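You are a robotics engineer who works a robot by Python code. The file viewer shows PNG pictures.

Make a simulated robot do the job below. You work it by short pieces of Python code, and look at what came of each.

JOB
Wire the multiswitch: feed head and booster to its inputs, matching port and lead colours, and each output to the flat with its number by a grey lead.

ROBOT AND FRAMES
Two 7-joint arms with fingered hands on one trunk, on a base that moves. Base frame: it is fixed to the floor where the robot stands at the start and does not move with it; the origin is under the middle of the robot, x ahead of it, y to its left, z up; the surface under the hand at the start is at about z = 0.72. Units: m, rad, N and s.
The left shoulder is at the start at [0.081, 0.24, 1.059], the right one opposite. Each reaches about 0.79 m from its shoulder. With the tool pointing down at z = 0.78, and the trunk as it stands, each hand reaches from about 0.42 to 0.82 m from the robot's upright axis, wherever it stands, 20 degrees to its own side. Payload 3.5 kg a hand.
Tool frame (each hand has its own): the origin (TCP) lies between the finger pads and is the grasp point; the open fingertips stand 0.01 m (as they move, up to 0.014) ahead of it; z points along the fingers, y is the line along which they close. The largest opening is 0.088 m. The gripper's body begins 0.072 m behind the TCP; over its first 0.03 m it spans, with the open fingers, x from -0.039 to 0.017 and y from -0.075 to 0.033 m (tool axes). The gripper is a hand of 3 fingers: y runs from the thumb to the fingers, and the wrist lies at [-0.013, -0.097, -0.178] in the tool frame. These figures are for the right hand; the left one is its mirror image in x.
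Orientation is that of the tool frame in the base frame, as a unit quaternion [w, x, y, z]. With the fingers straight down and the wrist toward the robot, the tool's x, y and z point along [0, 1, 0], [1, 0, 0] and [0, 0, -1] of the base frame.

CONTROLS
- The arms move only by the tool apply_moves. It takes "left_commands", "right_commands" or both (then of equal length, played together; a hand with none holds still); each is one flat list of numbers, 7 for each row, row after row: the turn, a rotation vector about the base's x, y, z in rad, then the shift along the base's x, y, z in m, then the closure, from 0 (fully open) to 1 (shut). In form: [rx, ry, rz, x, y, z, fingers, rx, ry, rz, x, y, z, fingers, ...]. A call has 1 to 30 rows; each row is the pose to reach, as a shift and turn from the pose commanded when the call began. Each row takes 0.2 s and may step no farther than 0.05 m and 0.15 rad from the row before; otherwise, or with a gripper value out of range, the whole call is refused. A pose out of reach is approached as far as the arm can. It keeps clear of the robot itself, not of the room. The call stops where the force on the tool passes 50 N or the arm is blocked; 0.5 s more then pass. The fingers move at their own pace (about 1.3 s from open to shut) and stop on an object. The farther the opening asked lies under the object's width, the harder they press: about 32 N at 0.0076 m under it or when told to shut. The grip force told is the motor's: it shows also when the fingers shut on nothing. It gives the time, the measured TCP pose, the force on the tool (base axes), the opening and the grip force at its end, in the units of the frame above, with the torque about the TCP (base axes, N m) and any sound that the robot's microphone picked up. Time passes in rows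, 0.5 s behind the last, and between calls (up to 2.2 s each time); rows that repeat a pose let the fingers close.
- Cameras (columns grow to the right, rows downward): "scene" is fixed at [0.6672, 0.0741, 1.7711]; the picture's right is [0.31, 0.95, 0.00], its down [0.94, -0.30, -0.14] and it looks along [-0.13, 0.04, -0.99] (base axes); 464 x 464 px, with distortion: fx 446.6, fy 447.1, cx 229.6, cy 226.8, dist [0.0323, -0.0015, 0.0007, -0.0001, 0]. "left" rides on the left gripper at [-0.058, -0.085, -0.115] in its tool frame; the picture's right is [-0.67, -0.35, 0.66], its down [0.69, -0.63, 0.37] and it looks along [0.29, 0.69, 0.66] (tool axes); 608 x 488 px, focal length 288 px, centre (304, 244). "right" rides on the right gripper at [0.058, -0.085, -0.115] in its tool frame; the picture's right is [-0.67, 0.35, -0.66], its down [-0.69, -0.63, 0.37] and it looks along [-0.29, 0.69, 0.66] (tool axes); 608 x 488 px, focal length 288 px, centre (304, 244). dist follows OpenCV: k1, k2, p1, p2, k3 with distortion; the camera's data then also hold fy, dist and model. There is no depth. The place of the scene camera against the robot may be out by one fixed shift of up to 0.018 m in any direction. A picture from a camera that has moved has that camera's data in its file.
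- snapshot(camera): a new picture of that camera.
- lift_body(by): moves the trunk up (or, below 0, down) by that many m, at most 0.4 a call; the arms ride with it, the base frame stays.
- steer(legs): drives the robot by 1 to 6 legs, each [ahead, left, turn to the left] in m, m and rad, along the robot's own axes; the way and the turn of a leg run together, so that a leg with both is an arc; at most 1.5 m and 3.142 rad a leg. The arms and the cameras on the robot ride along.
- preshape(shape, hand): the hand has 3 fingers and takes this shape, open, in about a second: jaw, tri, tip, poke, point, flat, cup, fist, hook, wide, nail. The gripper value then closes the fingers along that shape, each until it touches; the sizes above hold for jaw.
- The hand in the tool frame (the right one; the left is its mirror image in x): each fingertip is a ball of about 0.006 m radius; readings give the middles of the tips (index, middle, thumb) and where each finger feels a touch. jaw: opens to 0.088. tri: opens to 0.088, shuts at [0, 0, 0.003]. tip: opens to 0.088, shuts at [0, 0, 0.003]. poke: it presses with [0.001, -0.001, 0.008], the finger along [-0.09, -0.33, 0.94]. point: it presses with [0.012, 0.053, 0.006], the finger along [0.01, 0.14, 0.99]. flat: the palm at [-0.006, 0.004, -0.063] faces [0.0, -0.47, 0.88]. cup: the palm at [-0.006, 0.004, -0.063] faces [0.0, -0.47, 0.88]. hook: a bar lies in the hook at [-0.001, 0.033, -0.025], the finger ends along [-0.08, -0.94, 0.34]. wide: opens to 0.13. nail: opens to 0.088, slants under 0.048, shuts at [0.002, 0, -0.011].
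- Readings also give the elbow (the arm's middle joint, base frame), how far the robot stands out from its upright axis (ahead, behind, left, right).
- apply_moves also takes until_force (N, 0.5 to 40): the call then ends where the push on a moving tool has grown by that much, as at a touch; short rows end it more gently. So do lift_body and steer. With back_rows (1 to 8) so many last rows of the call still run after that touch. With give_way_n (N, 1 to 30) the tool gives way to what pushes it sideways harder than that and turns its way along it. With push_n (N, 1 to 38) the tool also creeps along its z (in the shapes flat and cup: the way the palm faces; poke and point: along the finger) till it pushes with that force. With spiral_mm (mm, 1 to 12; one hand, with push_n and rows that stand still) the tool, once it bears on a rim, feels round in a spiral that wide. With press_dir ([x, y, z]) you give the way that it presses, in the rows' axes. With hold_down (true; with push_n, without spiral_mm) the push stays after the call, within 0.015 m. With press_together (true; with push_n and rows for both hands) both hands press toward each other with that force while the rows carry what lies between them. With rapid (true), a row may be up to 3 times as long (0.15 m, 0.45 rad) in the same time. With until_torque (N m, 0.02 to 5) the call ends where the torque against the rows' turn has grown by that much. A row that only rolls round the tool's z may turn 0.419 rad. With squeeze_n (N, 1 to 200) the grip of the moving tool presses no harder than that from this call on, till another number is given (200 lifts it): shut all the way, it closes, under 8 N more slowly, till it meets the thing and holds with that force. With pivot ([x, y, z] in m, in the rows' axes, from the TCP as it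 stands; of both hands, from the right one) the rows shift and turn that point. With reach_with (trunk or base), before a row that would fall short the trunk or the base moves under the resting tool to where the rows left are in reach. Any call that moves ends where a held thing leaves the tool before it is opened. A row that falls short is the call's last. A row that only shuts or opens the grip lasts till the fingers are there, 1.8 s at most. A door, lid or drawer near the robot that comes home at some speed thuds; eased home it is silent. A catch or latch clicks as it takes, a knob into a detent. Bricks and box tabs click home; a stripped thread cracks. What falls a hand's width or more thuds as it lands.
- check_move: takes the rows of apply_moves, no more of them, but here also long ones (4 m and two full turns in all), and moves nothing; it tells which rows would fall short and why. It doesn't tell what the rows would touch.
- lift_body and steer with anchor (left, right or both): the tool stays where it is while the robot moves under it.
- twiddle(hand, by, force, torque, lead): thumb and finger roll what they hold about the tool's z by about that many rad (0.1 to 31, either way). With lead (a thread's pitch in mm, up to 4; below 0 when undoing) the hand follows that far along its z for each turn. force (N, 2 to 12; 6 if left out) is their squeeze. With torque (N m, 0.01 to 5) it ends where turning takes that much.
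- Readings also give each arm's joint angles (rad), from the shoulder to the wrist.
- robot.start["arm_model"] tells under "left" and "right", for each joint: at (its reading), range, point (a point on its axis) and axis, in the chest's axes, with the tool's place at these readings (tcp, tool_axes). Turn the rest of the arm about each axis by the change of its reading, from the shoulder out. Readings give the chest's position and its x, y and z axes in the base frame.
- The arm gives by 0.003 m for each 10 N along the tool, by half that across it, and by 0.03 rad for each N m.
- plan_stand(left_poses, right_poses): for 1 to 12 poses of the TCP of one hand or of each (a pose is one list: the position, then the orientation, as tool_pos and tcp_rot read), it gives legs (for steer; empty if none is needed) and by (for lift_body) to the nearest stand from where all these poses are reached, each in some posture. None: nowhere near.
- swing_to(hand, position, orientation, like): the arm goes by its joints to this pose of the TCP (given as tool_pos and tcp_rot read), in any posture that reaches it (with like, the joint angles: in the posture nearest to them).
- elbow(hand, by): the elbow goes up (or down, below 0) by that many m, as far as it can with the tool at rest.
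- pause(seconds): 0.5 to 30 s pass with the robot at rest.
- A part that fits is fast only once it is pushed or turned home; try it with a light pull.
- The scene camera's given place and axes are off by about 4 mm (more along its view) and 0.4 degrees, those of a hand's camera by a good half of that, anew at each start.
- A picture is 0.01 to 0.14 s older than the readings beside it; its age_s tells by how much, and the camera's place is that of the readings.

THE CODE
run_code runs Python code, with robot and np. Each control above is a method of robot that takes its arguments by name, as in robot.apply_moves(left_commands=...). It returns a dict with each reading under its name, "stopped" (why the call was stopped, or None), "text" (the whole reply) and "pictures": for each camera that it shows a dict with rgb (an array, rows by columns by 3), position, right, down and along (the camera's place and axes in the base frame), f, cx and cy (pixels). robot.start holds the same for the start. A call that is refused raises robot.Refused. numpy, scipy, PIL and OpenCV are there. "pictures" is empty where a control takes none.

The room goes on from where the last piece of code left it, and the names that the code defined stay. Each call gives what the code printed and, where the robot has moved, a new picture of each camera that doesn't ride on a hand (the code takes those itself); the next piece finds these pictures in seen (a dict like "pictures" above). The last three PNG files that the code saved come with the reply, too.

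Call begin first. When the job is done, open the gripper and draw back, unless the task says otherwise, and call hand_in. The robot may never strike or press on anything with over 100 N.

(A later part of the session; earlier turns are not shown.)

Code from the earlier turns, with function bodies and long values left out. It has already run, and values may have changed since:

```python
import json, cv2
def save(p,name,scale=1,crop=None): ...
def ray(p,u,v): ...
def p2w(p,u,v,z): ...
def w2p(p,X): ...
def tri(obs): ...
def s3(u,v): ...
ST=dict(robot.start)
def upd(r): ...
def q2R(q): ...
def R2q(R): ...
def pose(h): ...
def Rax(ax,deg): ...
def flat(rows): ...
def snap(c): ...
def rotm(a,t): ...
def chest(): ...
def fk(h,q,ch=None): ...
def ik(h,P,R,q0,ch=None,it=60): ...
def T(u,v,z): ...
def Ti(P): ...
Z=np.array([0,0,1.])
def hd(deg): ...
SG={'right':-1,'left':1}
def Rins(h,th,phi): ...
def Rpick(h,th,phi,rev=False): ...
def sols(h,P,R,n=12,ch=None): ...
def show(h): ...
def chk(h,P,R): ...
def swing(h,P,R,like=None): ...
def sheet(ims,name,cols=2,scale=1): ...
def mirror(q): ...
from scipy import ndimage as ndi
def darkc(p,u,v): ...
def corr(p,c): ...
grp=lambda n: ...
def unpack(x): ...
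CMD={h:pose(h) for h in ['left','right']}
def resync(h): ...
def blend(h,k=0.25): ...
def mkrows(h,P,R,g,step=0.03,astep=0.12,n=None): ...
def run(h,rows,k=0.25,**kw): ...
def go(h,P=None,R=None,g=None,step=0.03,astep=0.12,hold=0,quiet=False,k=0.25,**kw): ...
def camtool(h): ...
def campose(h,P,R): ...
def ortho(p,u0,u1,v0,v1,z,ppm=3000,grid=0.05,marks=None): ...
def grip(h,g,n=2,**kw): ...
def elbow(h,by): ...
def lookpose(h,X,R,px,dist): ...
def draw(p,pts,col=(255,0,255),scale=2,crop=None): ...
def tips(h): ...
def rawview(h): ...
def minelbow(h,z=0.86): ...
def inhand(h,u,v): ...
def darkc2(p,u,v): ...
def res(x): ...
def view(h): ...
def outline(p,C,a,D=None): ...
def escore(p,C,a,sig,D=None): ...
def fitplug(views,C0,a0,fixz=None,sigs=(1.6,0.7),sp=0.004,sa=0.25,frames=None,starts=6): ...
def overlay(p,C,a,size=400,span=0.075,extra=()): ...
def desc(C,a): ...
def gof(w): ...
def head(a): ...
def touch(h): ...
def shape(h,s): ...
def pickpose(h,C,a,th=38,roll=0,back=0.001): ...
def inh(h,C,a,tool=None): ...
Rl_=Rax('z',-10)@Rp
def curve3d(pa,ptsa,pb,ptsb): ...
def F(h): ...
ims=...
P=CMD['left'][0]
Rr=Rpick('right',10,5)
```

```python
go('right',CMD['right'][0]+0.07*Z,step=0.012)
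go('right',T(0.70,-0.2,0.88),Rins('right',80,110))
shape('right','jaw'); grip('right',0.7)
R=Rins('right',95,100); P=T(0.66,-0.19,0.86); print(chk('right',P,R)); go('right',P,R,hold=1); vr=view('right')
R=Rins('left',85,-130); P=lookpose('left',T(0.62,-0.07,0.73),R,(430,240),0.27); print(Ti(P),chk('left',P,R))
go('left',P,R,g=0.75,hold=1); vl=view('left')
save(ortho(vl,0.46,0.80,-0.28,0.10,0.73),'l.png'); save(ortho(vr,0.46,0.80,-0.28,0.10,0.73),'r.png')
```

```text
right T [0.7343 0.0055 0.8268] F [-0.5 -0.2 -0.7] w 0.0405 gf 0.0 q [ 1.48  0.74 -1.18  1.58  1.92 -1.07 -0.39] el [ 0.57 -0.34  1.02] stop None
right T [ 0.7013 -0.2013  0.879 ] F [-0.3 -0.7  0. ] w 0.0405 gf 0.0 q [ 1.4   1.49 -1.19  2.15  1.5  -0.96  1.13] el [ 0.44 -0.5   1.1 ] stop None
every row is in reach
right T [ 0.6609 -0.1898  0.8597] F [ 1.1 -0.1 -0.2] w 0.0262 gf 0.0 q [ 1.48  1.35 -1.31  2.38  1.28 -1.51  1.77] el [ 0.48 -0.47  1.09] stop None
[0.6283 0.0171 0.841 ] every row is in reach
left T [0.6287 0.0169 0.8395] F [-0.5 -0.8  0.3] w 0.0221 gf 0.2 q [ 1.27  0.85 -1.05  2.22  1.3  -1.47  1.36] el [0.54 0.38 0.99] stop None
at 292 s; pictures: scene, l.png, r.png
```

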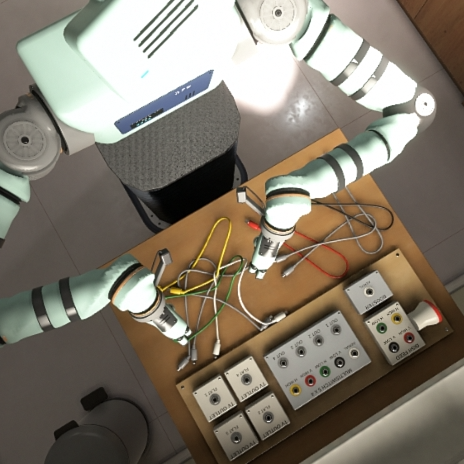

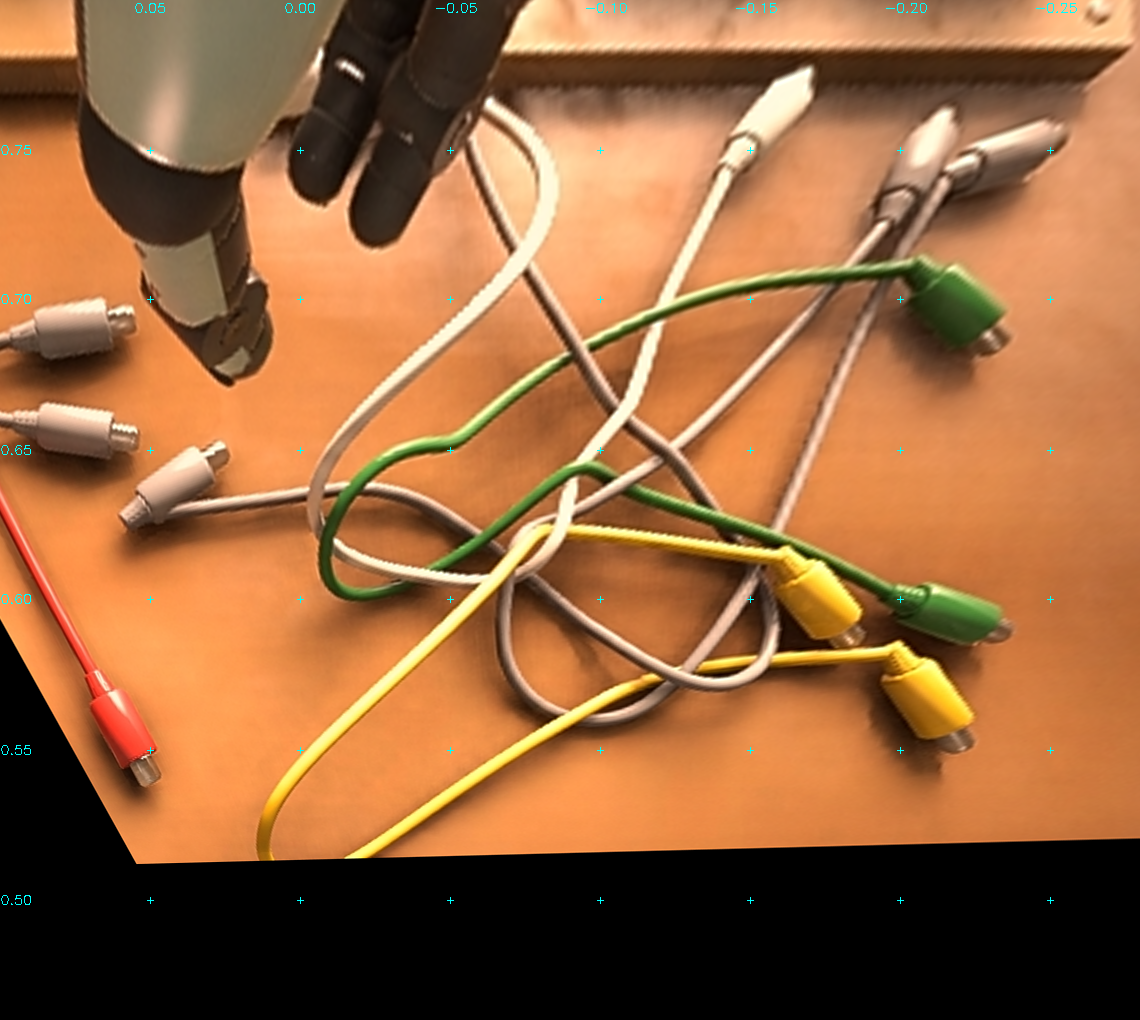

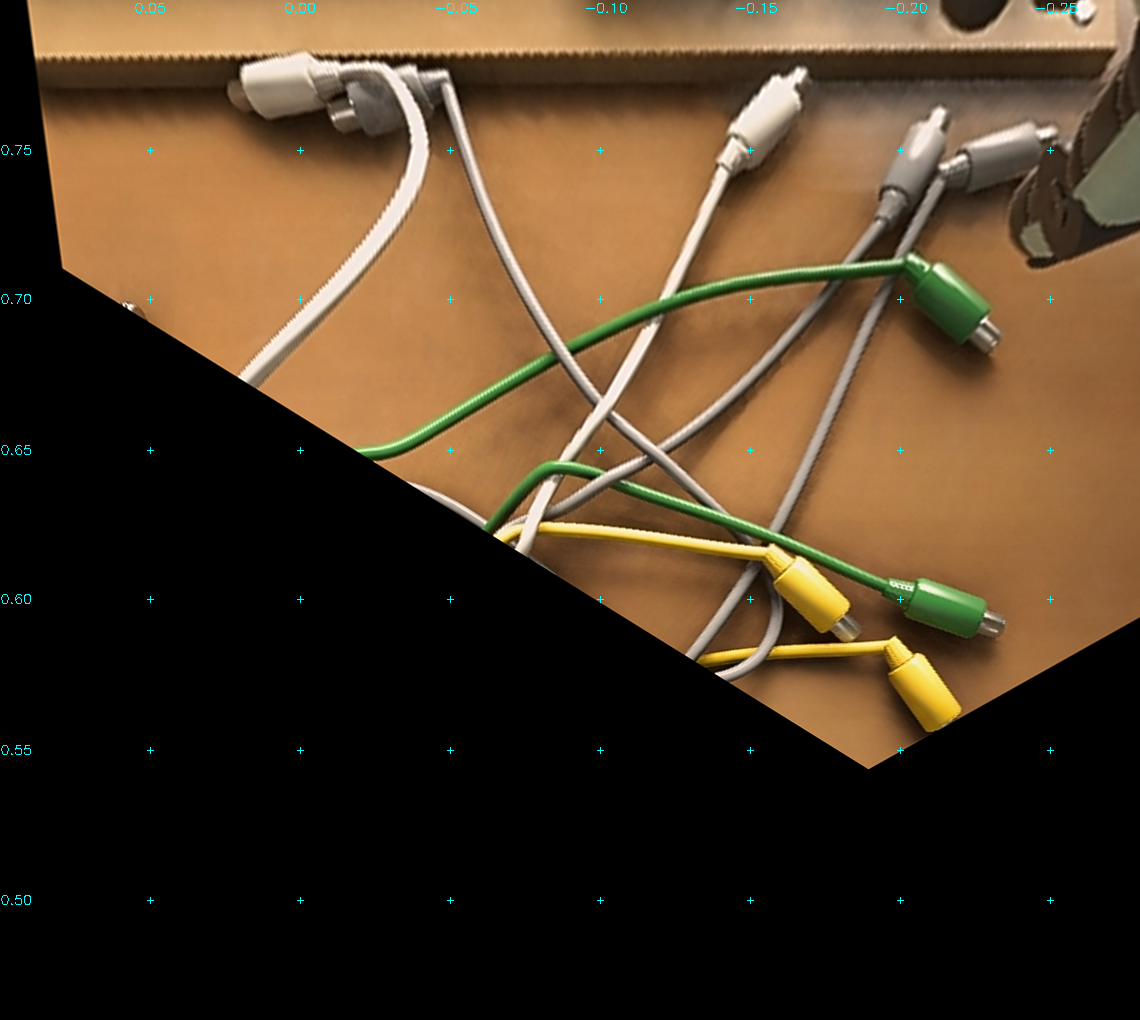

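```python
go('right',T(0.70,-0.27,0.90),Rins('right',70,100))
R=Rins('left',85,-150); P=lookpose('left',T(0.55,-0.02,0.73),R,(430,240),0.25); print(Ti(P),chk('left',P,R))
go('left',P,R,hold=1); va=view('left')
R=Rins('left',45,-150); P=lookpose('left',T(0.55,-0.02,0.73),R,(430,260),0.28); P[2]=max(P[2],0.80); print(Ti(P),chk('left',P,R))
go('left',P,R,hold=1); vb=view('left')
sheet([va,vb],'l.png')
```

```text
right T [ 0.7018 -0.272   0.9008] F [-0.  -0.2 -0.3] w 0.0262 gf 0.0 q [ 1.33  1.71 -1.19  2.09  1.75 -0.72  0.91] el [ 0.38 -0.52  1.13] stop None
[0.5911 0.0494 0.8238] every row is in reach
left T [0.592  0.0497 0.8227] F [ 0.1  0.2 -1.2] w 0.0221 gf 0.0 q [ 1.16  1.   -1.02  2.29  1.41 -1.21  0.83] el [0.51 0.43 0.98] stop None
[0.6397 0.0817 0.8   ] every row is in reach
left T [0.6399 0.0815 0.7992] F [ 0.8  0.4 -0.4] w 0.0221 gf 0.0 q [ 1.02  0.94 -0.91  1.65  2.42 -1.23  0.11] el [0.49 0.42 0.95] stop None
at 296 s; pictures: scene, l.png
```

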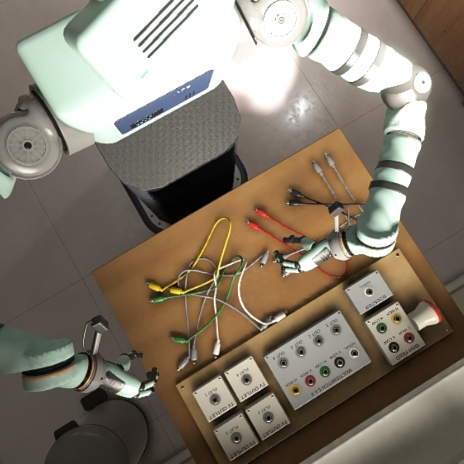

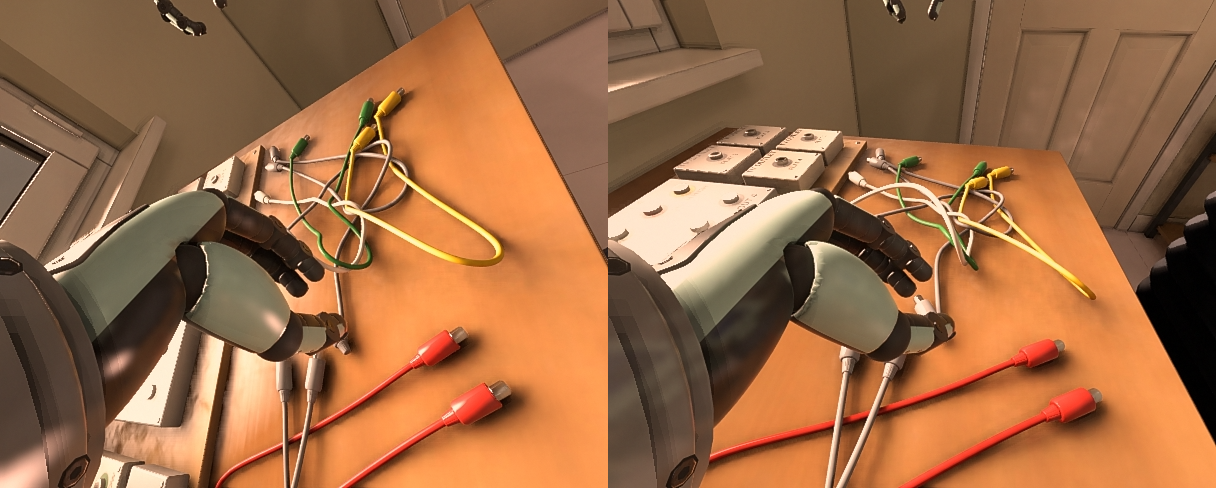

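```python
def cmask(p,col):
    hsv=cv2.cvtColor(p['rgb'],cv2.COLOR_RGB2HSV).astype(int); H,S_,V=hsv[...,0],hsv[...,1],hsv[...,2]
    if col=='y': return (H>=19)&(H<=35)&(S_>130)&(V>110)
    if col=='g': return (H>35)&(H<85)&(S_>90)&(V>30)
    if col=='r': return ((H<6)|(H>172))&(S_>140)&(V>60)
def depthsearch(pa,uv,others,col,zr=(0.72,0.83)):
    zs=np.arange(*zr,0.0005); X=np.array([p2w(pa,*uv,z) for z in zs]); cost=np.zeros(len(zs))
    for p in others:
        m=cmask(p,col); D=ndi.distance_transform_edt(~m)-0.5*ndi.distance_transform_edt(m); q=w2p(p,X)
        cost+=np.minimum(ndi.map_coordinates(D,[q[:,1],q[:,0]],order=1,cval=3),10)
    k=np.argmin(cost); return X[k],cost[k]
for uv in [(380,224),(420,246),(460,262),(480,264),(497,255),(495,243),(470,222),(440,203)]:
    X,c=depthsearch(va,uv,[vb,vl],'y'); print(uv,Ti(X),round(c,1))
```

```text
(380, 224) [ 0.5802 -0.0338  0.7525] 2.8
(420, 246) [ 0.5504 -0.0015  0.7595] 2.7
(460, 262) [0.5295 0.0128 0.7525] -1.4
(480, 264) [0.5195 0.0134 0.745 ] 9.4
(497, 255) [0.5095 0.0032 0.731 ] 4.3
(495, 243) [ 0.5086 -0.008   0.7265] 3.8
(470, 222) [ 0.5203 -0.0332  0.7205] -2.0
(440, 203) [ 0.5376 -0.0561  0.7245] -2.4
at 296 s; pictures: none, as the robot has not moved
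```

```python
G=T(0.538,0.008,0.756); R=Rpick('left',0,-40); P=G-0.002*Z
print(chk('left',P+0.06*Z,R))
go('left',T(0.60,0.06,0.84),Rins('left',70,-140),g=gof(0.03))
go('left',P+0.05*Z,R); go('left',P,R,step=0.01,hold=1)
v0=view('left')
grip('left',1.0,n=4,squeeze_n=20); show('left'); print(touch('left'))
v1=view('left')
go('left',T(0.535,0.04,0.80),step=0.008,hold=1); v2=view('left')
sheet([overlay(v0,G,None,400,0.1,[G]),overlay(v1,G,None,400,0.1,[G]),v2['rgb'][88:488,208:608]],'l.png',3)
```

```text
every row is in reach
left T [0.6    0.0611 0.8385] F [ 0.8  0.6 -0.3] w 0.03 gf 0.2 q [ 1.18  1.12 -1.02  2.23  1.58 -1.    0.85] el [0.49 0.45 1.01] stop None
left T [0.5373 0.0072 0.8049] F [ 0.7  0.4 -0.9] w 0.03 gf 0.1 q [ 1.29  0.74 -1.12  2.01  2.14 -1.43 -0.46] el [0.55 0.36 0.97] stop None
left T [0.5382 0.0068 0.7548] F [ 0.2 -0.2 -0.5] w 0.03 gf 0.1 q [ 1.19  0.7  -1.15  1.94  2.03 -1.4  -0.54] el [0.54 0.35 0.94] stop None
left T [0.5383 0.0068 0.7548] F [ 0.7  0.6 -1. ] w 0.0 gf 19.9 q [ 1.19  0.7  -1.15  1.94  2.04 -1.4  -0.54] el [0.54 0.35 0.94] stop None
None
left T [0.5359 0.0409 0.8009] F [-0.1 -0.3  0.6] w 0.0 gf 20.3 q [ 1.24  0.85 -1.1   2.08  2.16 -1.42 -0.51] el [0.54 0.39 0.97] stop None
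at 308 s; pictures: scene, l.png
```

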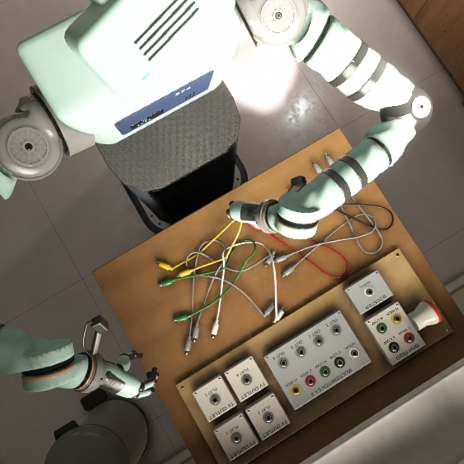

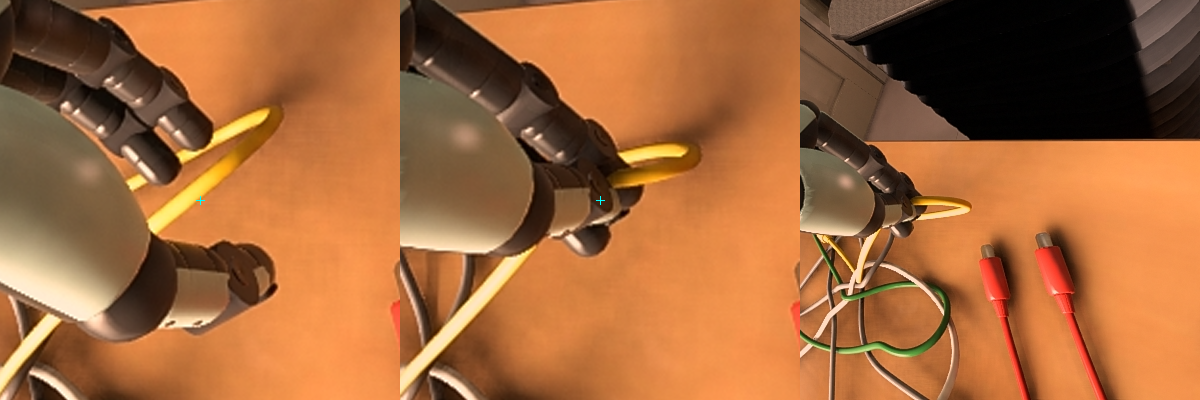

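```python
R=Rins('right',85,130); P=lookpose('right',T(0.62,-0.06,0.74),R,(178,240),0.24); print(Ti(P),chk('right',P,R))
go('right',P+0.02*Z,R,hold=1); va=view('right')
R=Rins('right',50,135); P=lookpose('right',T(0.62,-0.06,0.74),R,(178,260),0.26); P[2]=max(P[2],0.80); print(Ti(P),chk('right',P,R))
go('right',P,R,hold=1); vb=view('right')
sheet([va['rgb'][100:420,0:340],vb['rgb'][100:420,0:340]],'r.png',2,2)
```

```text
[ 0.6364 -0.1349  0.8282] every row is in reach
right T [ 0.6364 -0.1349  0.8474] F [-0.1  0.7  0.2] w 0.0262 gf 0.0 q [ 1.4   1.36 -1.26  2.33  1.34 -0.96  1.06] el [ 0.47 -0.48  1.08] stop None
[ 0.6748 -0.1644  0.8   ] every row is in reach
right T [ 0.6741 -0.1659  0.7988] F [-0.2  0.2  0.1] w 0.0262 gf 0.1 q [ 1.1   1.24 -1.1   1.71  2.53 -0.92 -0.08] el [ 0.46 -0.48  1.01] stop None
at 312 s; pictures: scene, r.png
```

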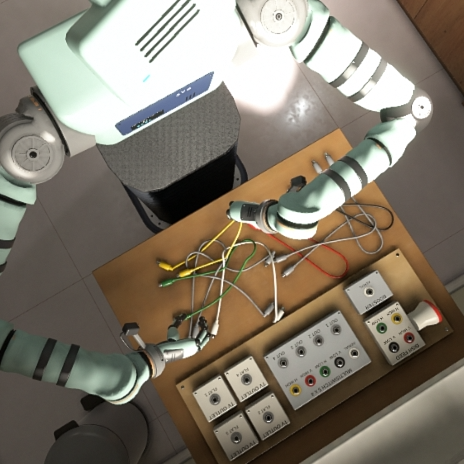

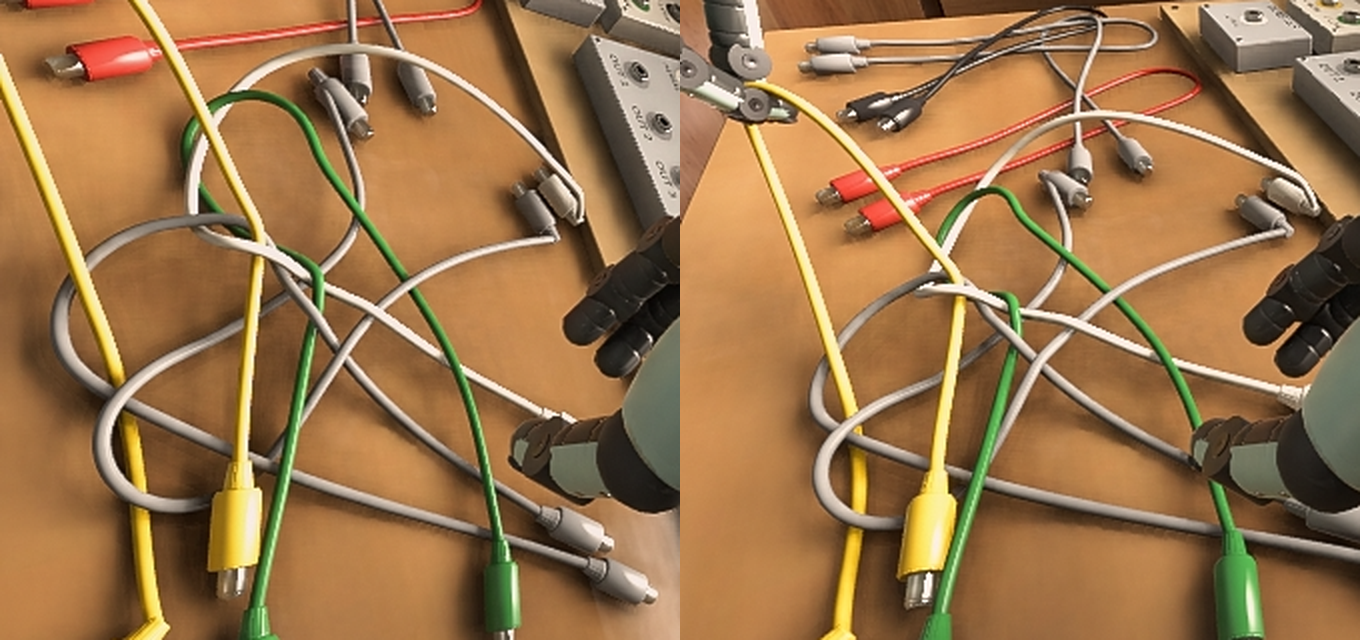

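```python
for n,a,b in [('W2xB2',(187.5,257.5),(201.5,261)),('Y1xW',(131,223),(141,245)),('G2xW',(159,242),(168,254)),('W2xG1',(226,281),(242,279)),('B2xA1',(171,276),(180,282))]:
    X,e=tri([(va,*a),(vb,*b)]); print(n,Ti(X),e)
save(ortho(va,0.52,0.76,-0.2,0.04,0.742,4000),'r.png')
```

```text
W2xB2 [ 0.6356 -0.0636  0.7357] [[2.2, -2.0], [-1.6, 2.3]]
Y1xW [ 0.5939 -0.0368  0.7466] [[0.4, -0.3], [-0.2, 0.3]]
G2xW [ 0.6124 -0.0517  0.7428] [[1.0, -0.9], [-0.7, 1.0]]
W2xG1 [ 0.6645 -0.0897  0.7314] [[0.3, -0.3], [-0.2, 0.4]]
B2xA1 [ 0.6174 -0.0795  0.7364] [[0.5, -0.5], [-0.4, 0.5]]
at 312 s; pictures: r.png
```

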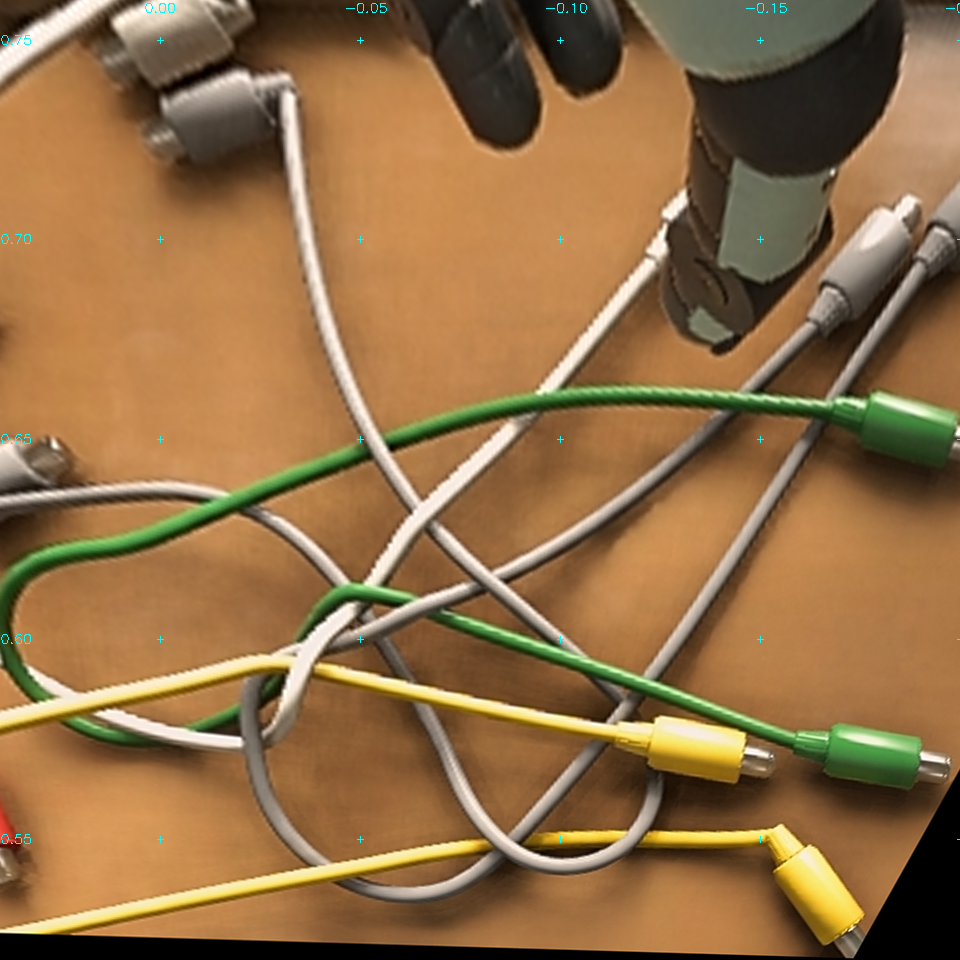

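```python
G=T(0.634,-0.064,0.737); R=Rpick('right',0,0); P=G-0.003*Z
print(chk('right',P+0.06*Z,R))
go('right',P+0.06*Z,R,g=gof(0.03)); go('right',P,R,step=0.008,until_force=3)
grip('right',1.0,n=4,squeeze_n=20); show('right')
r=go('left',T(0.53,0.09,0.84),step=0.005,until_force=7); print(F('right'))
sheet([view('left'),view('right')],'l.png')
```

```text
every row is in reach
right T [ 0.6342 -0.0621  0.7943] F [ 0.1  0.3 -0.3] w 0.0296 gf 0.1 q [ 1.33  1.02 -1.23  1.98  1.86 -0.98 -0.17] el [ 0.53 -0.42  1.02] stop None
right T [ 0.6332 -0.0643  0.7354] F [-0.3 -0.1  0.1] w 0.0296 gf 0.0 q [ 1.24  0.96 -1.28  1.9   1.76 -0.89 -0.26] el [ 0.52 -0.41  0.98] stop None
right T [ 0.6332 -0.0642  0.7356] F [0.4 0.2 0.9] w 0.0001 gf 20.3 q [ 1.24  0.96 -1.28  1.9   1.76 -0.89 -0.26] el [ 0.52 -0.41  0.98] stop None
left T [0.5292 0.0899 0.8398] F [ 0.2 -0.7 -0.9] w 0.0 gf 20.5 q [ 1.25  1.05 -1.02  2.2   2.33 -1.46 -0.54] el [0.52 0.43 1.01] stop None
[-0.4 -0.6 -0.1]
at 323 s; pictures: scene, l.png
```

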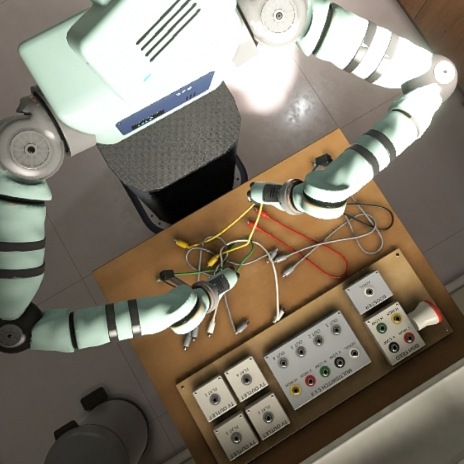

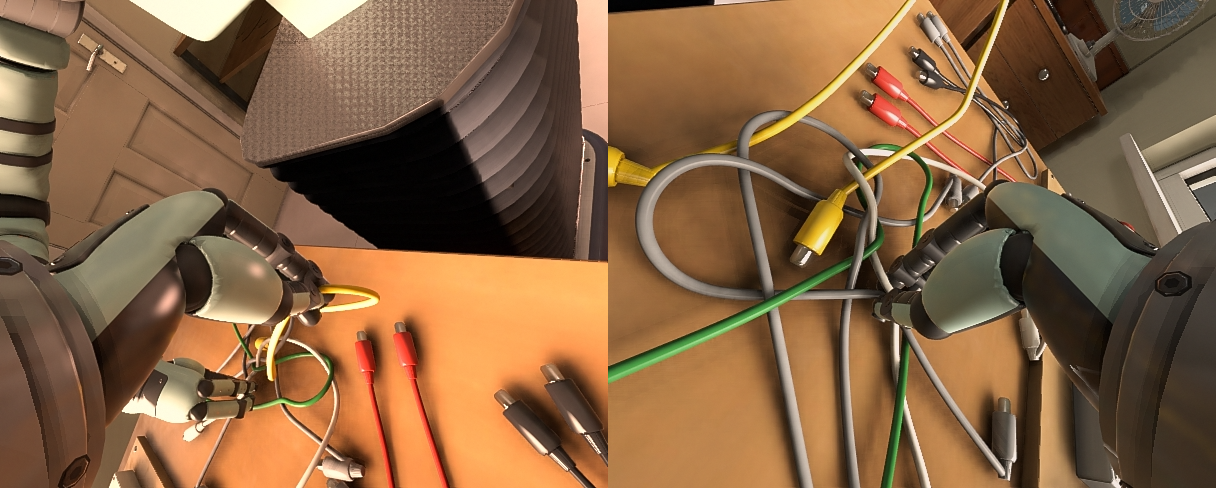

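```python
ims=[]
for P in [T(0.535,0.125,0.875),T(0.54,0.16,0.92)]:
    r=go('left',P,step=0.005,until_force=7); print(F('right'))
    ims+=[view('right')]
    if r['stopped']: break
sheet(ims,'r.png')
```

```text
left T [0.5352 0.1239 0.8762] F [ 0.8 -0.3 -0.7] w 0.0 gf 20.0 q [ 1.28  1.19 -0.95  2.22  2.5  -1.52 -0.6 ] el [0.49 0.46 1.04] stop None
[ 0.4 -0.2 -0.3]
left T [0.54   0.1598 0.9199] F [ 0.1 -0.4 -0.3] w 0.0 gf 19.8 q [ 1.32  1.33 -0.88  2.21  2.71 -1.62 -0.64] el [0.47 0.48 1.07] stop None
[-0.6 -0.5 -0.2]
at 329 s; pictures: scene, r.png
```

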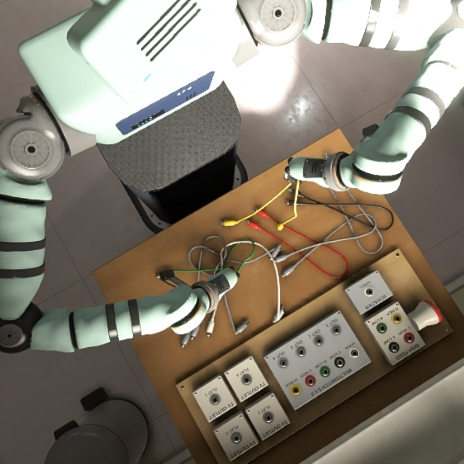

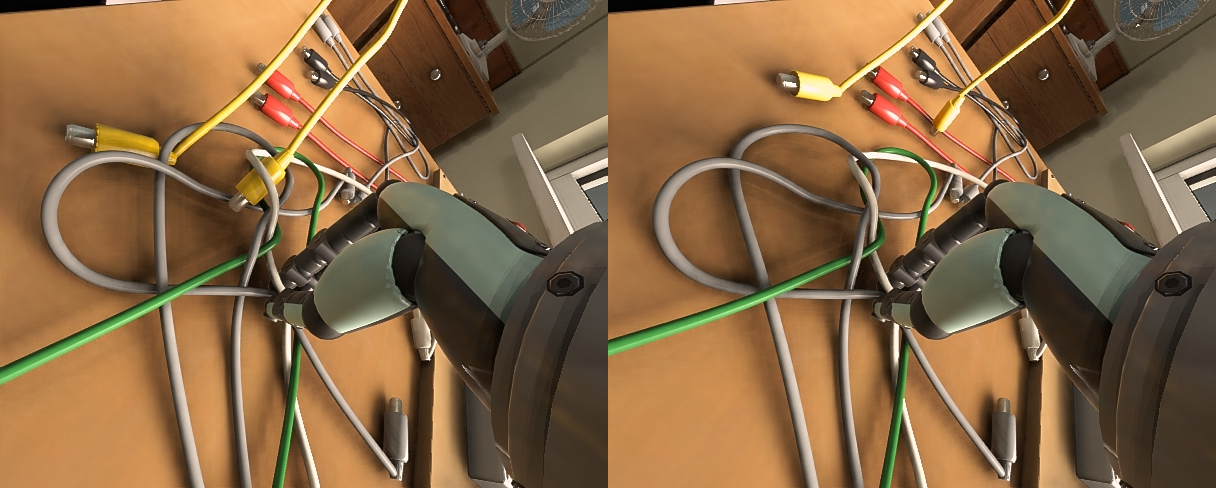

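```python
grip('right',gof(0.03),n=4); go('right',CMD['right'][0]+0.07*Z,step=0.012)
go('right',T(0.68,-0.2,0.86),Rins('right',45,100))
R=Rpick('left',0,-20); print(chk('left',T(0.60,0.10,1.03),R))
go('left',T(0.60,0.10,1.03),R,step=0.015,hold=3)
R=Rins('right',35,110); P=lookpose('right',T(0.63,0.02,0.82),R,(170,220),0.27); print(Ti(P),chk('right',P,R))
go('right',P,R,hold=2)
sheet([view('left'),view('right')],'l.png')
```

```text
right T [ 0.6339 -0.0638  0.8041] F [ 0.7 -0.2  0.7] w 0.0316 gf 0.0 q [ 1.37  1.03 -1.24  2.    1.88 -0.98 -0.16] el [ 0.53 -0.42  1.03] stop None
right T [ 0.6792 -0.1996  0.8594] F [-0.3 -0.7 -0.7] w 0.0316 gf 0.2 q [ 1.1   1.6  -1.17  2.09  2.   -0.29  0.6 ] el [ 0.4  -0.52  1.09] stop None
every row is in reach
left T [0.6014 0.1009 1.0297] F [-0.3 -1.  -0.8] w 0.0 gf 20.2 q [ 1.69  1.19 -0.92  1.96  2.74 -1.62 -0.22] el [0.52 0.43 1.13] stop None
[ 0.6234 -0.1293  0.8234] every row is in reach
right T [ 0.6234 -0.1303  0.8241] F [0.5 0.2 0.1] w 0.0316 gf 0.0 q [ 0.88  1.41 -1.06  2.14  2.16 -0.26  0.3 ] el [ 0.41 -0.51  1.02] stop None
at 342 s; pictures: scene, l.png
```

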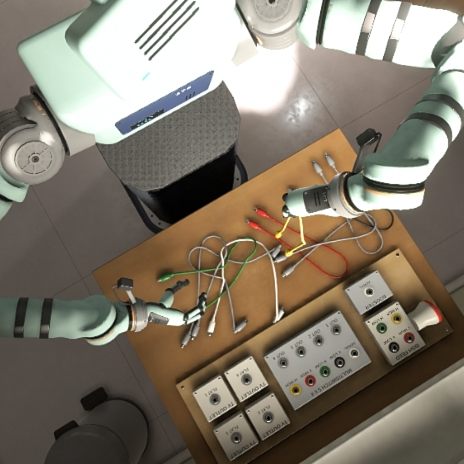

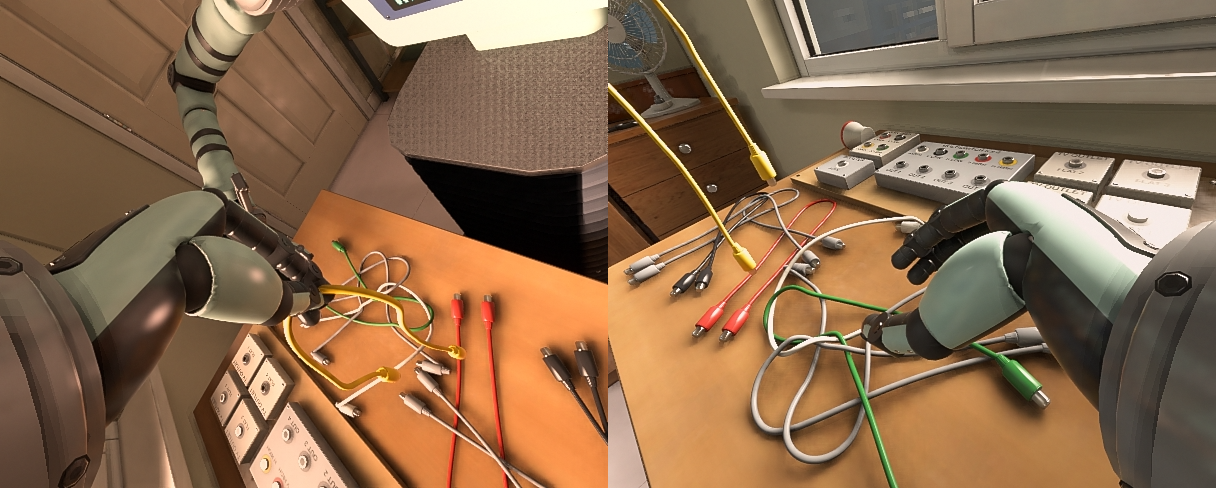

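```python
vl=view('left'); vr=view('right'); ims=[]; PL=[]
for a,b in [((388,375),(155,165)),((457,352),(137,257))]:
    X,e=tri([(vl,*a),(vr,*b)]); print(Ti(X),e)
    C,ax,sc=fitplug([vl,vr],X,-Z,starts=4); print(desc(C,ax),sc); PL.append((C,ax)); ims+=[overlay(vl,C,ax,300,0.09),overlay(vr,C,ax,300,0.09)]
sheet(ims,'l.png',4)
```

```text
[0.6581 0.0771 0.8464] [[-2.2, 1.7], [-2.3, 2.0]]
C [0.6561 0.0773 0.8472] head -118.0 pitch -86.2 6.94213802550624
[0.6033 0.0967 0.7633] [[-0.4, 0.5], [-0.7, 0.4]]
C [0.6014 0.0952 0.7636] head -58.7 pitch -85.2 4.91666046111166
at 345 s; pictures: l.png
```

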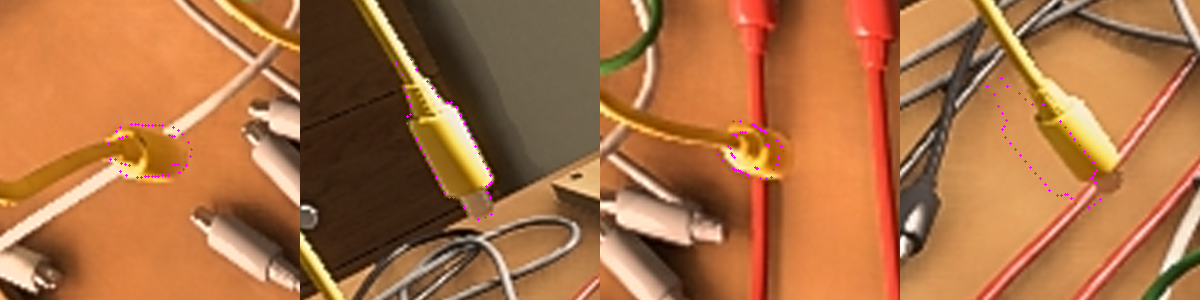

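```python
def atool(h,th): t=np.radians(th); return np.array([SG[h]*np.cos(t),0,np.sin(t)]),np.array([-SG[h]*np.sin(t),0,np.cos(t)])
def hangpose(h,C,th,phi,sa=0.0025,sn=-0.002):
    R=Rins(h,th,phi); a,n=atool(h,th); return C-R@(sa*a+sn*n),R
C,ax=PL[0]
P,R=hangpose('right',C,35,75); d=hd(75)
print(chk('right',P-0.05*d,R))
go('right',P-0.05*d,R,g=gof(0.036),hold=2); vr=view('right'); vl=view('left')
C,ax,sc=fitplug([vl,vr],C,-Z,starts=3); print(desc(C,ax),sc)
P,R=hangpose('right',C,35,75)
go('right',P,R,step=0.01,hold=2); v0=view('right')
grip('right',1.0,n=4,squeeze_n=15); show('right'); print(touch('right'),ST['right_fingertips'])
v1=view('right'); v2=view('left')
sheet([overlay(vr,C,ax,400,0.08),overlay(v0,C,ax,400,0.08),overlay(v1,C,ax,400,0.08),overlay(v2,C,ax,400,0.1)],'r.png',2)
```

```text
every row is in reach
right T [0.6428 0.0315 0.8495] F [ 0.4  0.9 -0.4] w 0.0369 gf 0.1 q [ 1.93  0.71 -2.04  2.32  2.72  1.46 -0.26] el [ 0.59 -0.3   1.13] stop None
C [0.6563 0.0764 0.847 ] head -59.5 pitch -88.6 5.688245861714238
right T [0.6567 0.0778 0.8483] F [-0.3 -0.5  0.3] w 0.0369 gf 0.0 q [ 1.93  0.59 -1.96  2.18  2.83  1.44 -0.28] el [ 0.59 -0.26  1.12] stop None
right T [0.6566 0.0779 0.8484] F [ 0.1 -0.   1.3] w 0.0001 gf 6.1 q [ 1.93  0.59 -1.96  2.18  2.83  1.44 -0.28] el [ 0.59 -0.26  1.12] stop stopped in row 4 (right hand): the held thing left the tool; the commanded pose is now the measured one
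None [[0.0051, 0.003, 0.0047], [-0.0089, 0.003, 0.0039], [0.0001, -0.0064, 0.0025]]
at 355 s; pictures: scene, r.png
```

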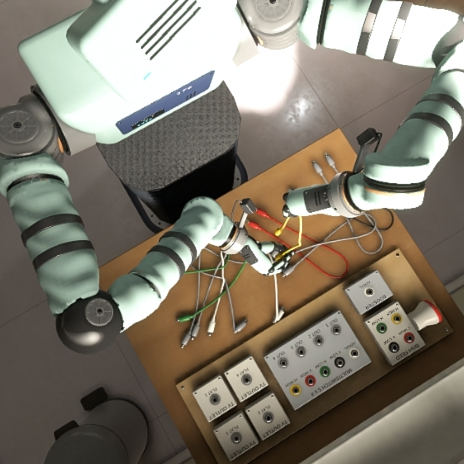

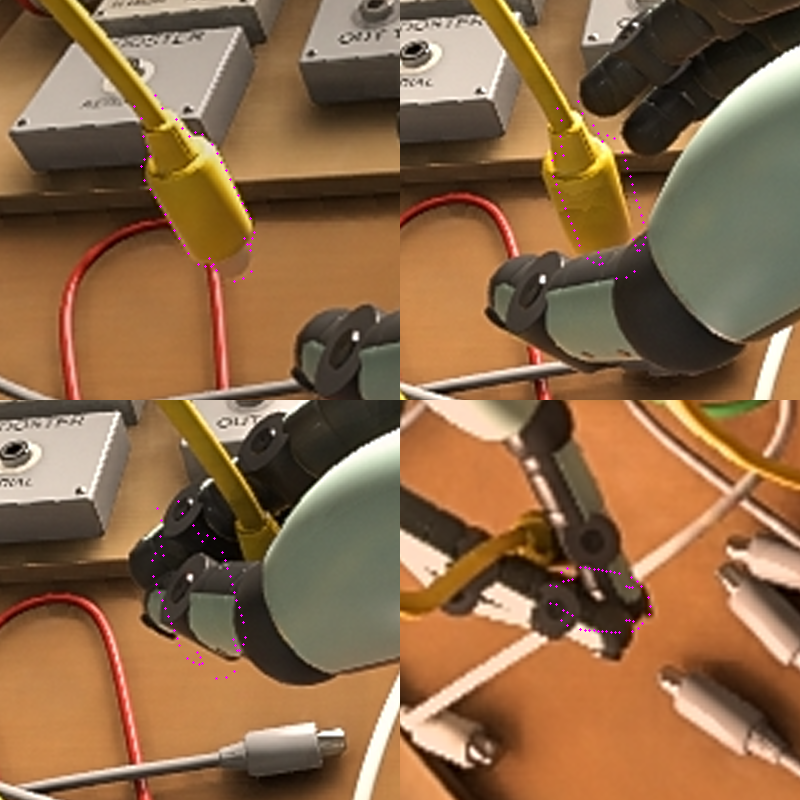

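```python
grip('right',gof(0.045),n=4)
go('right',CMD['right'][0]-0.09*hd(75),step=0.012)
go('right',T(0.68,-0.16,0.90),Rins('right',45,75))
P=T(0.68,-0.16,0.90); R=Rins('right',45,80)
q,ok=ik('right',P,R,[0.9,1.0,-0.6,2.2,1.2,-1.2,1.8]); print(q,ok,Ti(fk('right',q)[2][3]))
swing('right',P,R,q); resync('right')
for s_ in ['tri','wide','jaw']:
    shape('right',s_)
    grip('right',gof(0.016) if s_!='wide' else 1-0.016/0.13,n=4); print(s_,ST['right_gripper_width'],ST['right_fingertips'])
```

```text
right T [ 0.6326 -0.0095  0.8481] F [-0.9  0.1  0.5] w 0.0432 gf 0.0 q [ 1.88  0.85 -2.09  2.41  2.62  1.44 -0.27] el [ 0.57 -0.34  1.12] stop None
right T [ 0.6802 -0.1604  0.9008] F [-0.1 -0.3 -0.4] w 0.0434 gf 0.0 q [ 2.37  1.38 -2.54  2.39  2.86  0.68 -0.18] el [ 0.45 -0.45  1.22] stop None
[ 0.6273  1.2274 -0.3959  2.3349  1.1272 -1.0721  1.9109] True [ 0.3963 -0.5057  0.9667]
right T [ 0.6804 -0.1599  0.9009] F [ 1.1  0.7 -0.5] w 0.0434 gf 0.0 q [ 0.62  1.24 -0.39  2.34  1.13 -1.06  1.92] el [ 0.39 -0.51  0.97] stop None
tri 0.0153 [[0.0071, 0.0137, 0.0044], [-0.0071, 0.014, 0.0038], [-0.0004, -0.0147, 0.0028]]
wide 0.0163 [[0.0043, 0.0132, 0.0025], [-0.0092, 0.0142, 0.0029], [0.0001, -0.0152, 0.0032]]
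jaw 0.0151 [[0.0047, 0.0135, 0.0027], [-0.0091, 0.0132, 0.0037], [0.0001, -0.0151, 0.0035]]
at 376 s; pictures: scene
```

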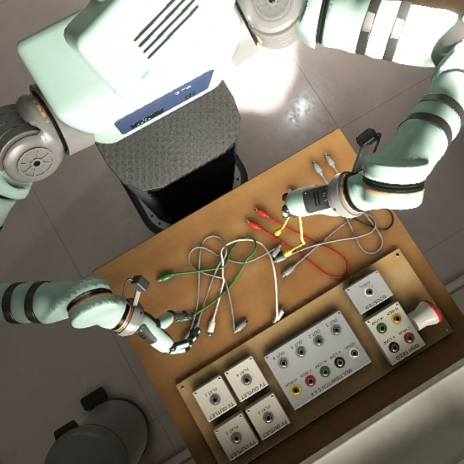

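```python
shape('right','tri'); grip('right',gof(0.034))
Pl0=pose('left')[0]
go('left',T(0.69,0.08,1.04),step=0.01,hold=8)
C=PL[0][0]+pose('left')[0]-Pl0
def hangpose(h,C,th,phi,sa=0.0,sn=0.0):
    R=Rins(h,th,phi); a,n=atool(h,th); return C-R@(sa*a+sn*n+np.array([0,0,0.0035])),R
TH_,PH_=15,65
P,R=hangpose('right',C,TH_,PH_); d=hd(PH_)
print(chk('right',P-0.05*d,R))
go('right',P-0.05*d,R,hold=4); minelbow('right',0.82); upd(robot.pause(seconds=2)); vr=view('right'); vl=view('left')
C,ax,sc=fitplug([vl,vr],C,-Z,starts=5,sp=0.008,sigs=(2.5,1.4,0.7)); print(desc(C,ax),sc)
sheet([overlay(vr,C,ax,400,0.1),overlay(vl,C,ax,400,0.1)],'r.png',2)
```

```text
left T [0.6899 0.0808 1.0392] F [-0.1  0.4  0.1] w 0.0 gf 19.5 q [ 1.77  0.97 -0.99  1.53  2.76 -1.8  -0.32] el [0.56 0.37 1.13] stop None
every row is in reach
right T [0.7222 0.0097 0.856 ] F [ 0.2 -0.8 -0.5] w 0.0347 gf 0.0 q [ 0.51  0.35 -0.59  2.07  0.1  -0.94  2.22] el [ 0.38 -0.31  0.78] stop None
right T [0.7219 0.0095 0.8565] F [ 0.2 -0.4  0.2] w 0.0347 gf 0.1 q [ 0.82  0.68 -0.96  2.09 -0.02 -1.09  2.89] el [ 0.46 -0.38  0.86] stop None
C [0.746  0.0563 0.8548] head -73.6 pitch -85.8 6.667938825472726
at 390 s; pictures: scene, r.png
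```

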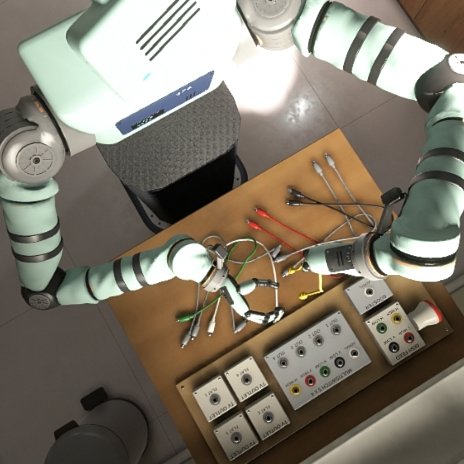

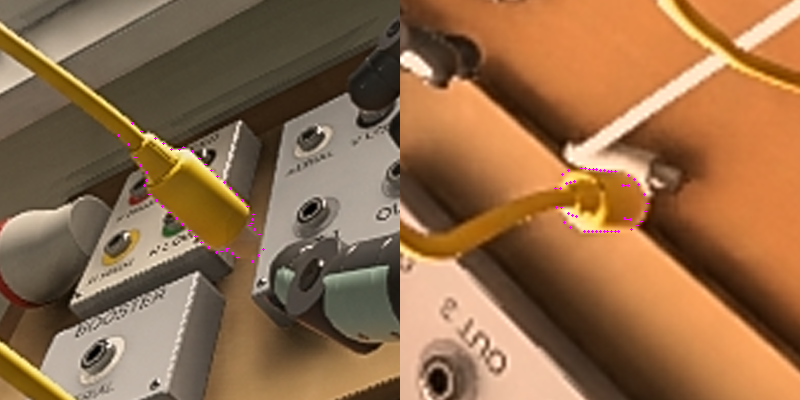

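```python
P,R=hangpose('right',C+0.001*Z,TH_,PH_)
go('right',P,R,step=0.01,hold=2); v0=view('right'); v00=view('left')
C,ax,sc=fitplug([v00,v0],C,-Z,starts=3); print(desc(C,ax),sc,inh('right',C,ax))
grip('right',gof(0.02),n=2)
grip('right',1.0,n=4,squeeze_n=12); show('right'); print(touch('right'),ST['right_fingertips'])
v1=view('right'); v2=view('left')
upd(robot.pause(seconds=10)); show('right'); print(touch('right'),ST['right_fingertips'])
v3=view('right'); v4=view('left')
sheet([overlay(v,C,ax,400,0.08) for v in (v0,v1,v3,v00,v2,v4)],'r.png',3)
```

```text
right T [0.7433 0.0525 0.8574] F [ 0.4 -0.4  0.1] w 0.0347 gf 0.1 q [ 0.82  0.47 -0.88  1.94 -0.01 -1.05  2.71] el [ 0.47 -0.32  0.83] stop None
C [0.7453 0.058  0.8565] head -64.3 pitch -85.8 6.446752980667558 inhand c [ 0.6 -0.5  5.9] th 12.3 yaw 3.3
right T [0.7432 0.0523 0.8574] F [-0.4 -0.8 -0.1] w 0.0 gf 0.0 q [ 0.82  0.47 -0.88  1.94 -0.01 -1.05  2.71] el [ 0.47 -0.32  0.83] stop stopped in row 1 (right hand): the held thing left the tool; the commanded pose is now the measured one
None [[0.0068, 0.0041, 0.0033], [-0.0067, 0.0026, 0.003], [-0.0001, -0.008, 0.0021]]
right T [0.7432 0.0523 0.8574] F [0.7 0.2 0.9] w 0.0 gf 12.2 q [ 0.82  0.47 -0.88  1.94 -0.01 -1.05  2.71] el [ 0.47 -0.32  0.83] stop None
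None [[0.0075, 0.0016, 0.004], [-0.0086, -0.0005, 0.0016], [0.0007, -0.0013, 0.0022]]
at 406 s; pictures: scene, r.png
```

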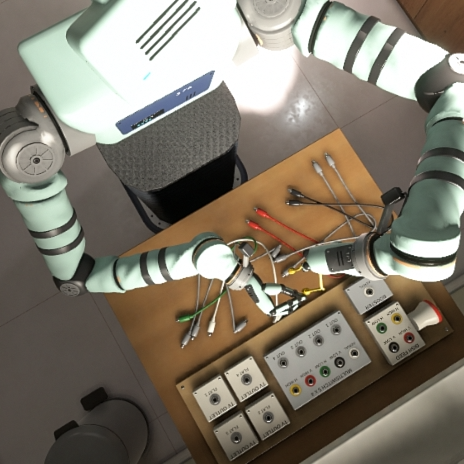

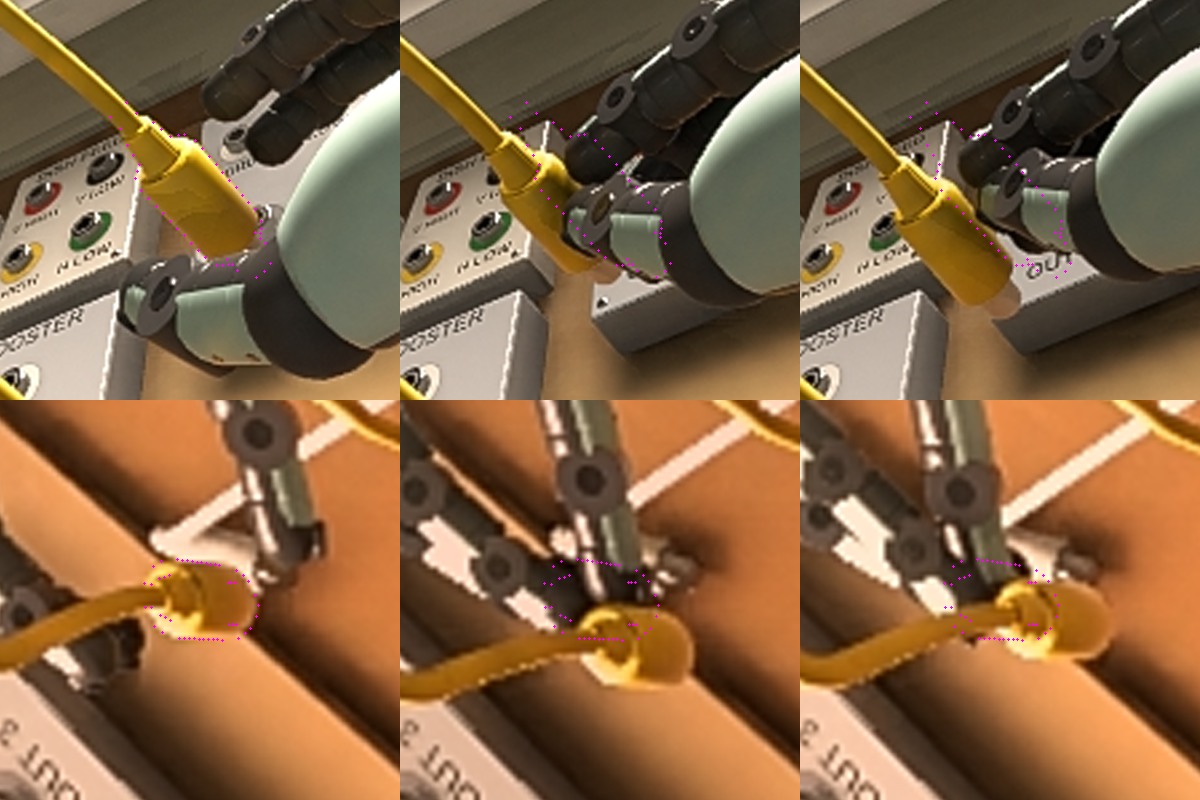

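```python
grip('right',gof(0.034),n=3)
go('right',CMD['right'][0]-0.08*hd(65)+0.01*Z,step=0.015)
go('right',T(0.70,-0.25,0.92),Rins('right',50,65))
go('right',T(0.62,-0.47,1.0),Rins('right',70,55))
Rq=Rax(hd(0),-25)@Rpick('left',0,-10); print(Ti(Rq[:,2]))
for P in [T(0.70,-0.25,1.04),T(0.62,-0.25,0.9),T(0.53,-0.25,0.76)]: print(chk('left',P,Rq))
```

```text
right T [ 0.7094 -0.0203  0.8678] F [-0.2  0.3 -0.4] w 0.0335 gf 0.0 q [ 0.61  0.62 -0.72  2.18  0.08 -1.01  2.57] el [ 0.42 -0.38  0.82] stop None
right T [ 0.7015 -0.2484  0.9193] F [-0.5  0.   0.3] w 0.0335 gf 0.0 q [ 0.68  1.63 -0.48  2.33  1.1  -0.95  2.18] el [ 0.36 -0.53  1.08] stop None
right T [ 0.6211 -0.4692  1.0003] F [ 0.3 -0.5  0. ] w 0.0335 gf 0.0 q [ 0.89  2.47 -0.93  2.15  2.03 -0.54  1.12] el [ 0.22 -0.46  1.26] stop None
[-0.     -0.4226 -0.9063]
every row is in reach
every row is in reach
every row is in reach
at 419 s; pictures: scene
```

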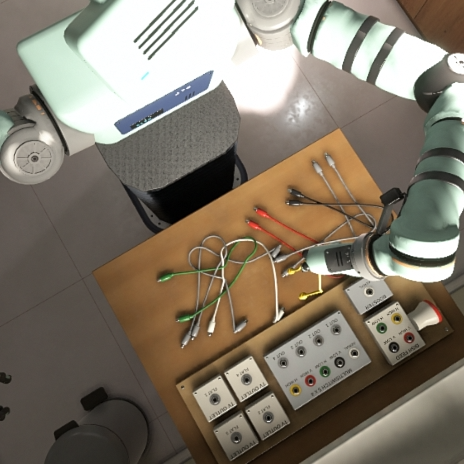

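```python
go('left',T(0.73,-0.245,1.05),Rq,step=0.015,hold=4)
go('left',T(0.73,-0.25,1.01),step=0.01)
go('left',T(0.65,-0.255,0.96),step=0.012,quiet=True)
go('left',T(0.58,-0.255,0.88),step=0.012,quiet=True)
go('left',T(0.55,-0.255,0.80),step=0.012,hold=1)
save(view('left'),'l.png',1.3)
```

```text
left T [ 0.7303 -0.2438  1.0489] F [ 0.8 -0.6  0.1] w 0.0 gf 20.0 q [ 1.91  0.14 -0.87  0.76  2.35 -1.23 -0.54] el [0.58 0.13 1.1 ] stop None
left T [ 0.7293 -0.2503  1.0102] F [-0.3 -0.4 -0.3] w 0.0 gf 19.9 q [ 1.85  0.12 -0.92  0.79  2.34 -1.16 -0.61] el [0.58 0.13 1.08] stop None
left T [ 0.5501 -0.255   0.8001] F [-0.5  0.2 -0.5] w 0.0 gf 19.5 q [ 1.49  0.22 -1.41  1.56  1.41 -0.45 -0.05] el [0.58 0.19 0.97] stop None
at 436 s; pictures: scene, l.png
```

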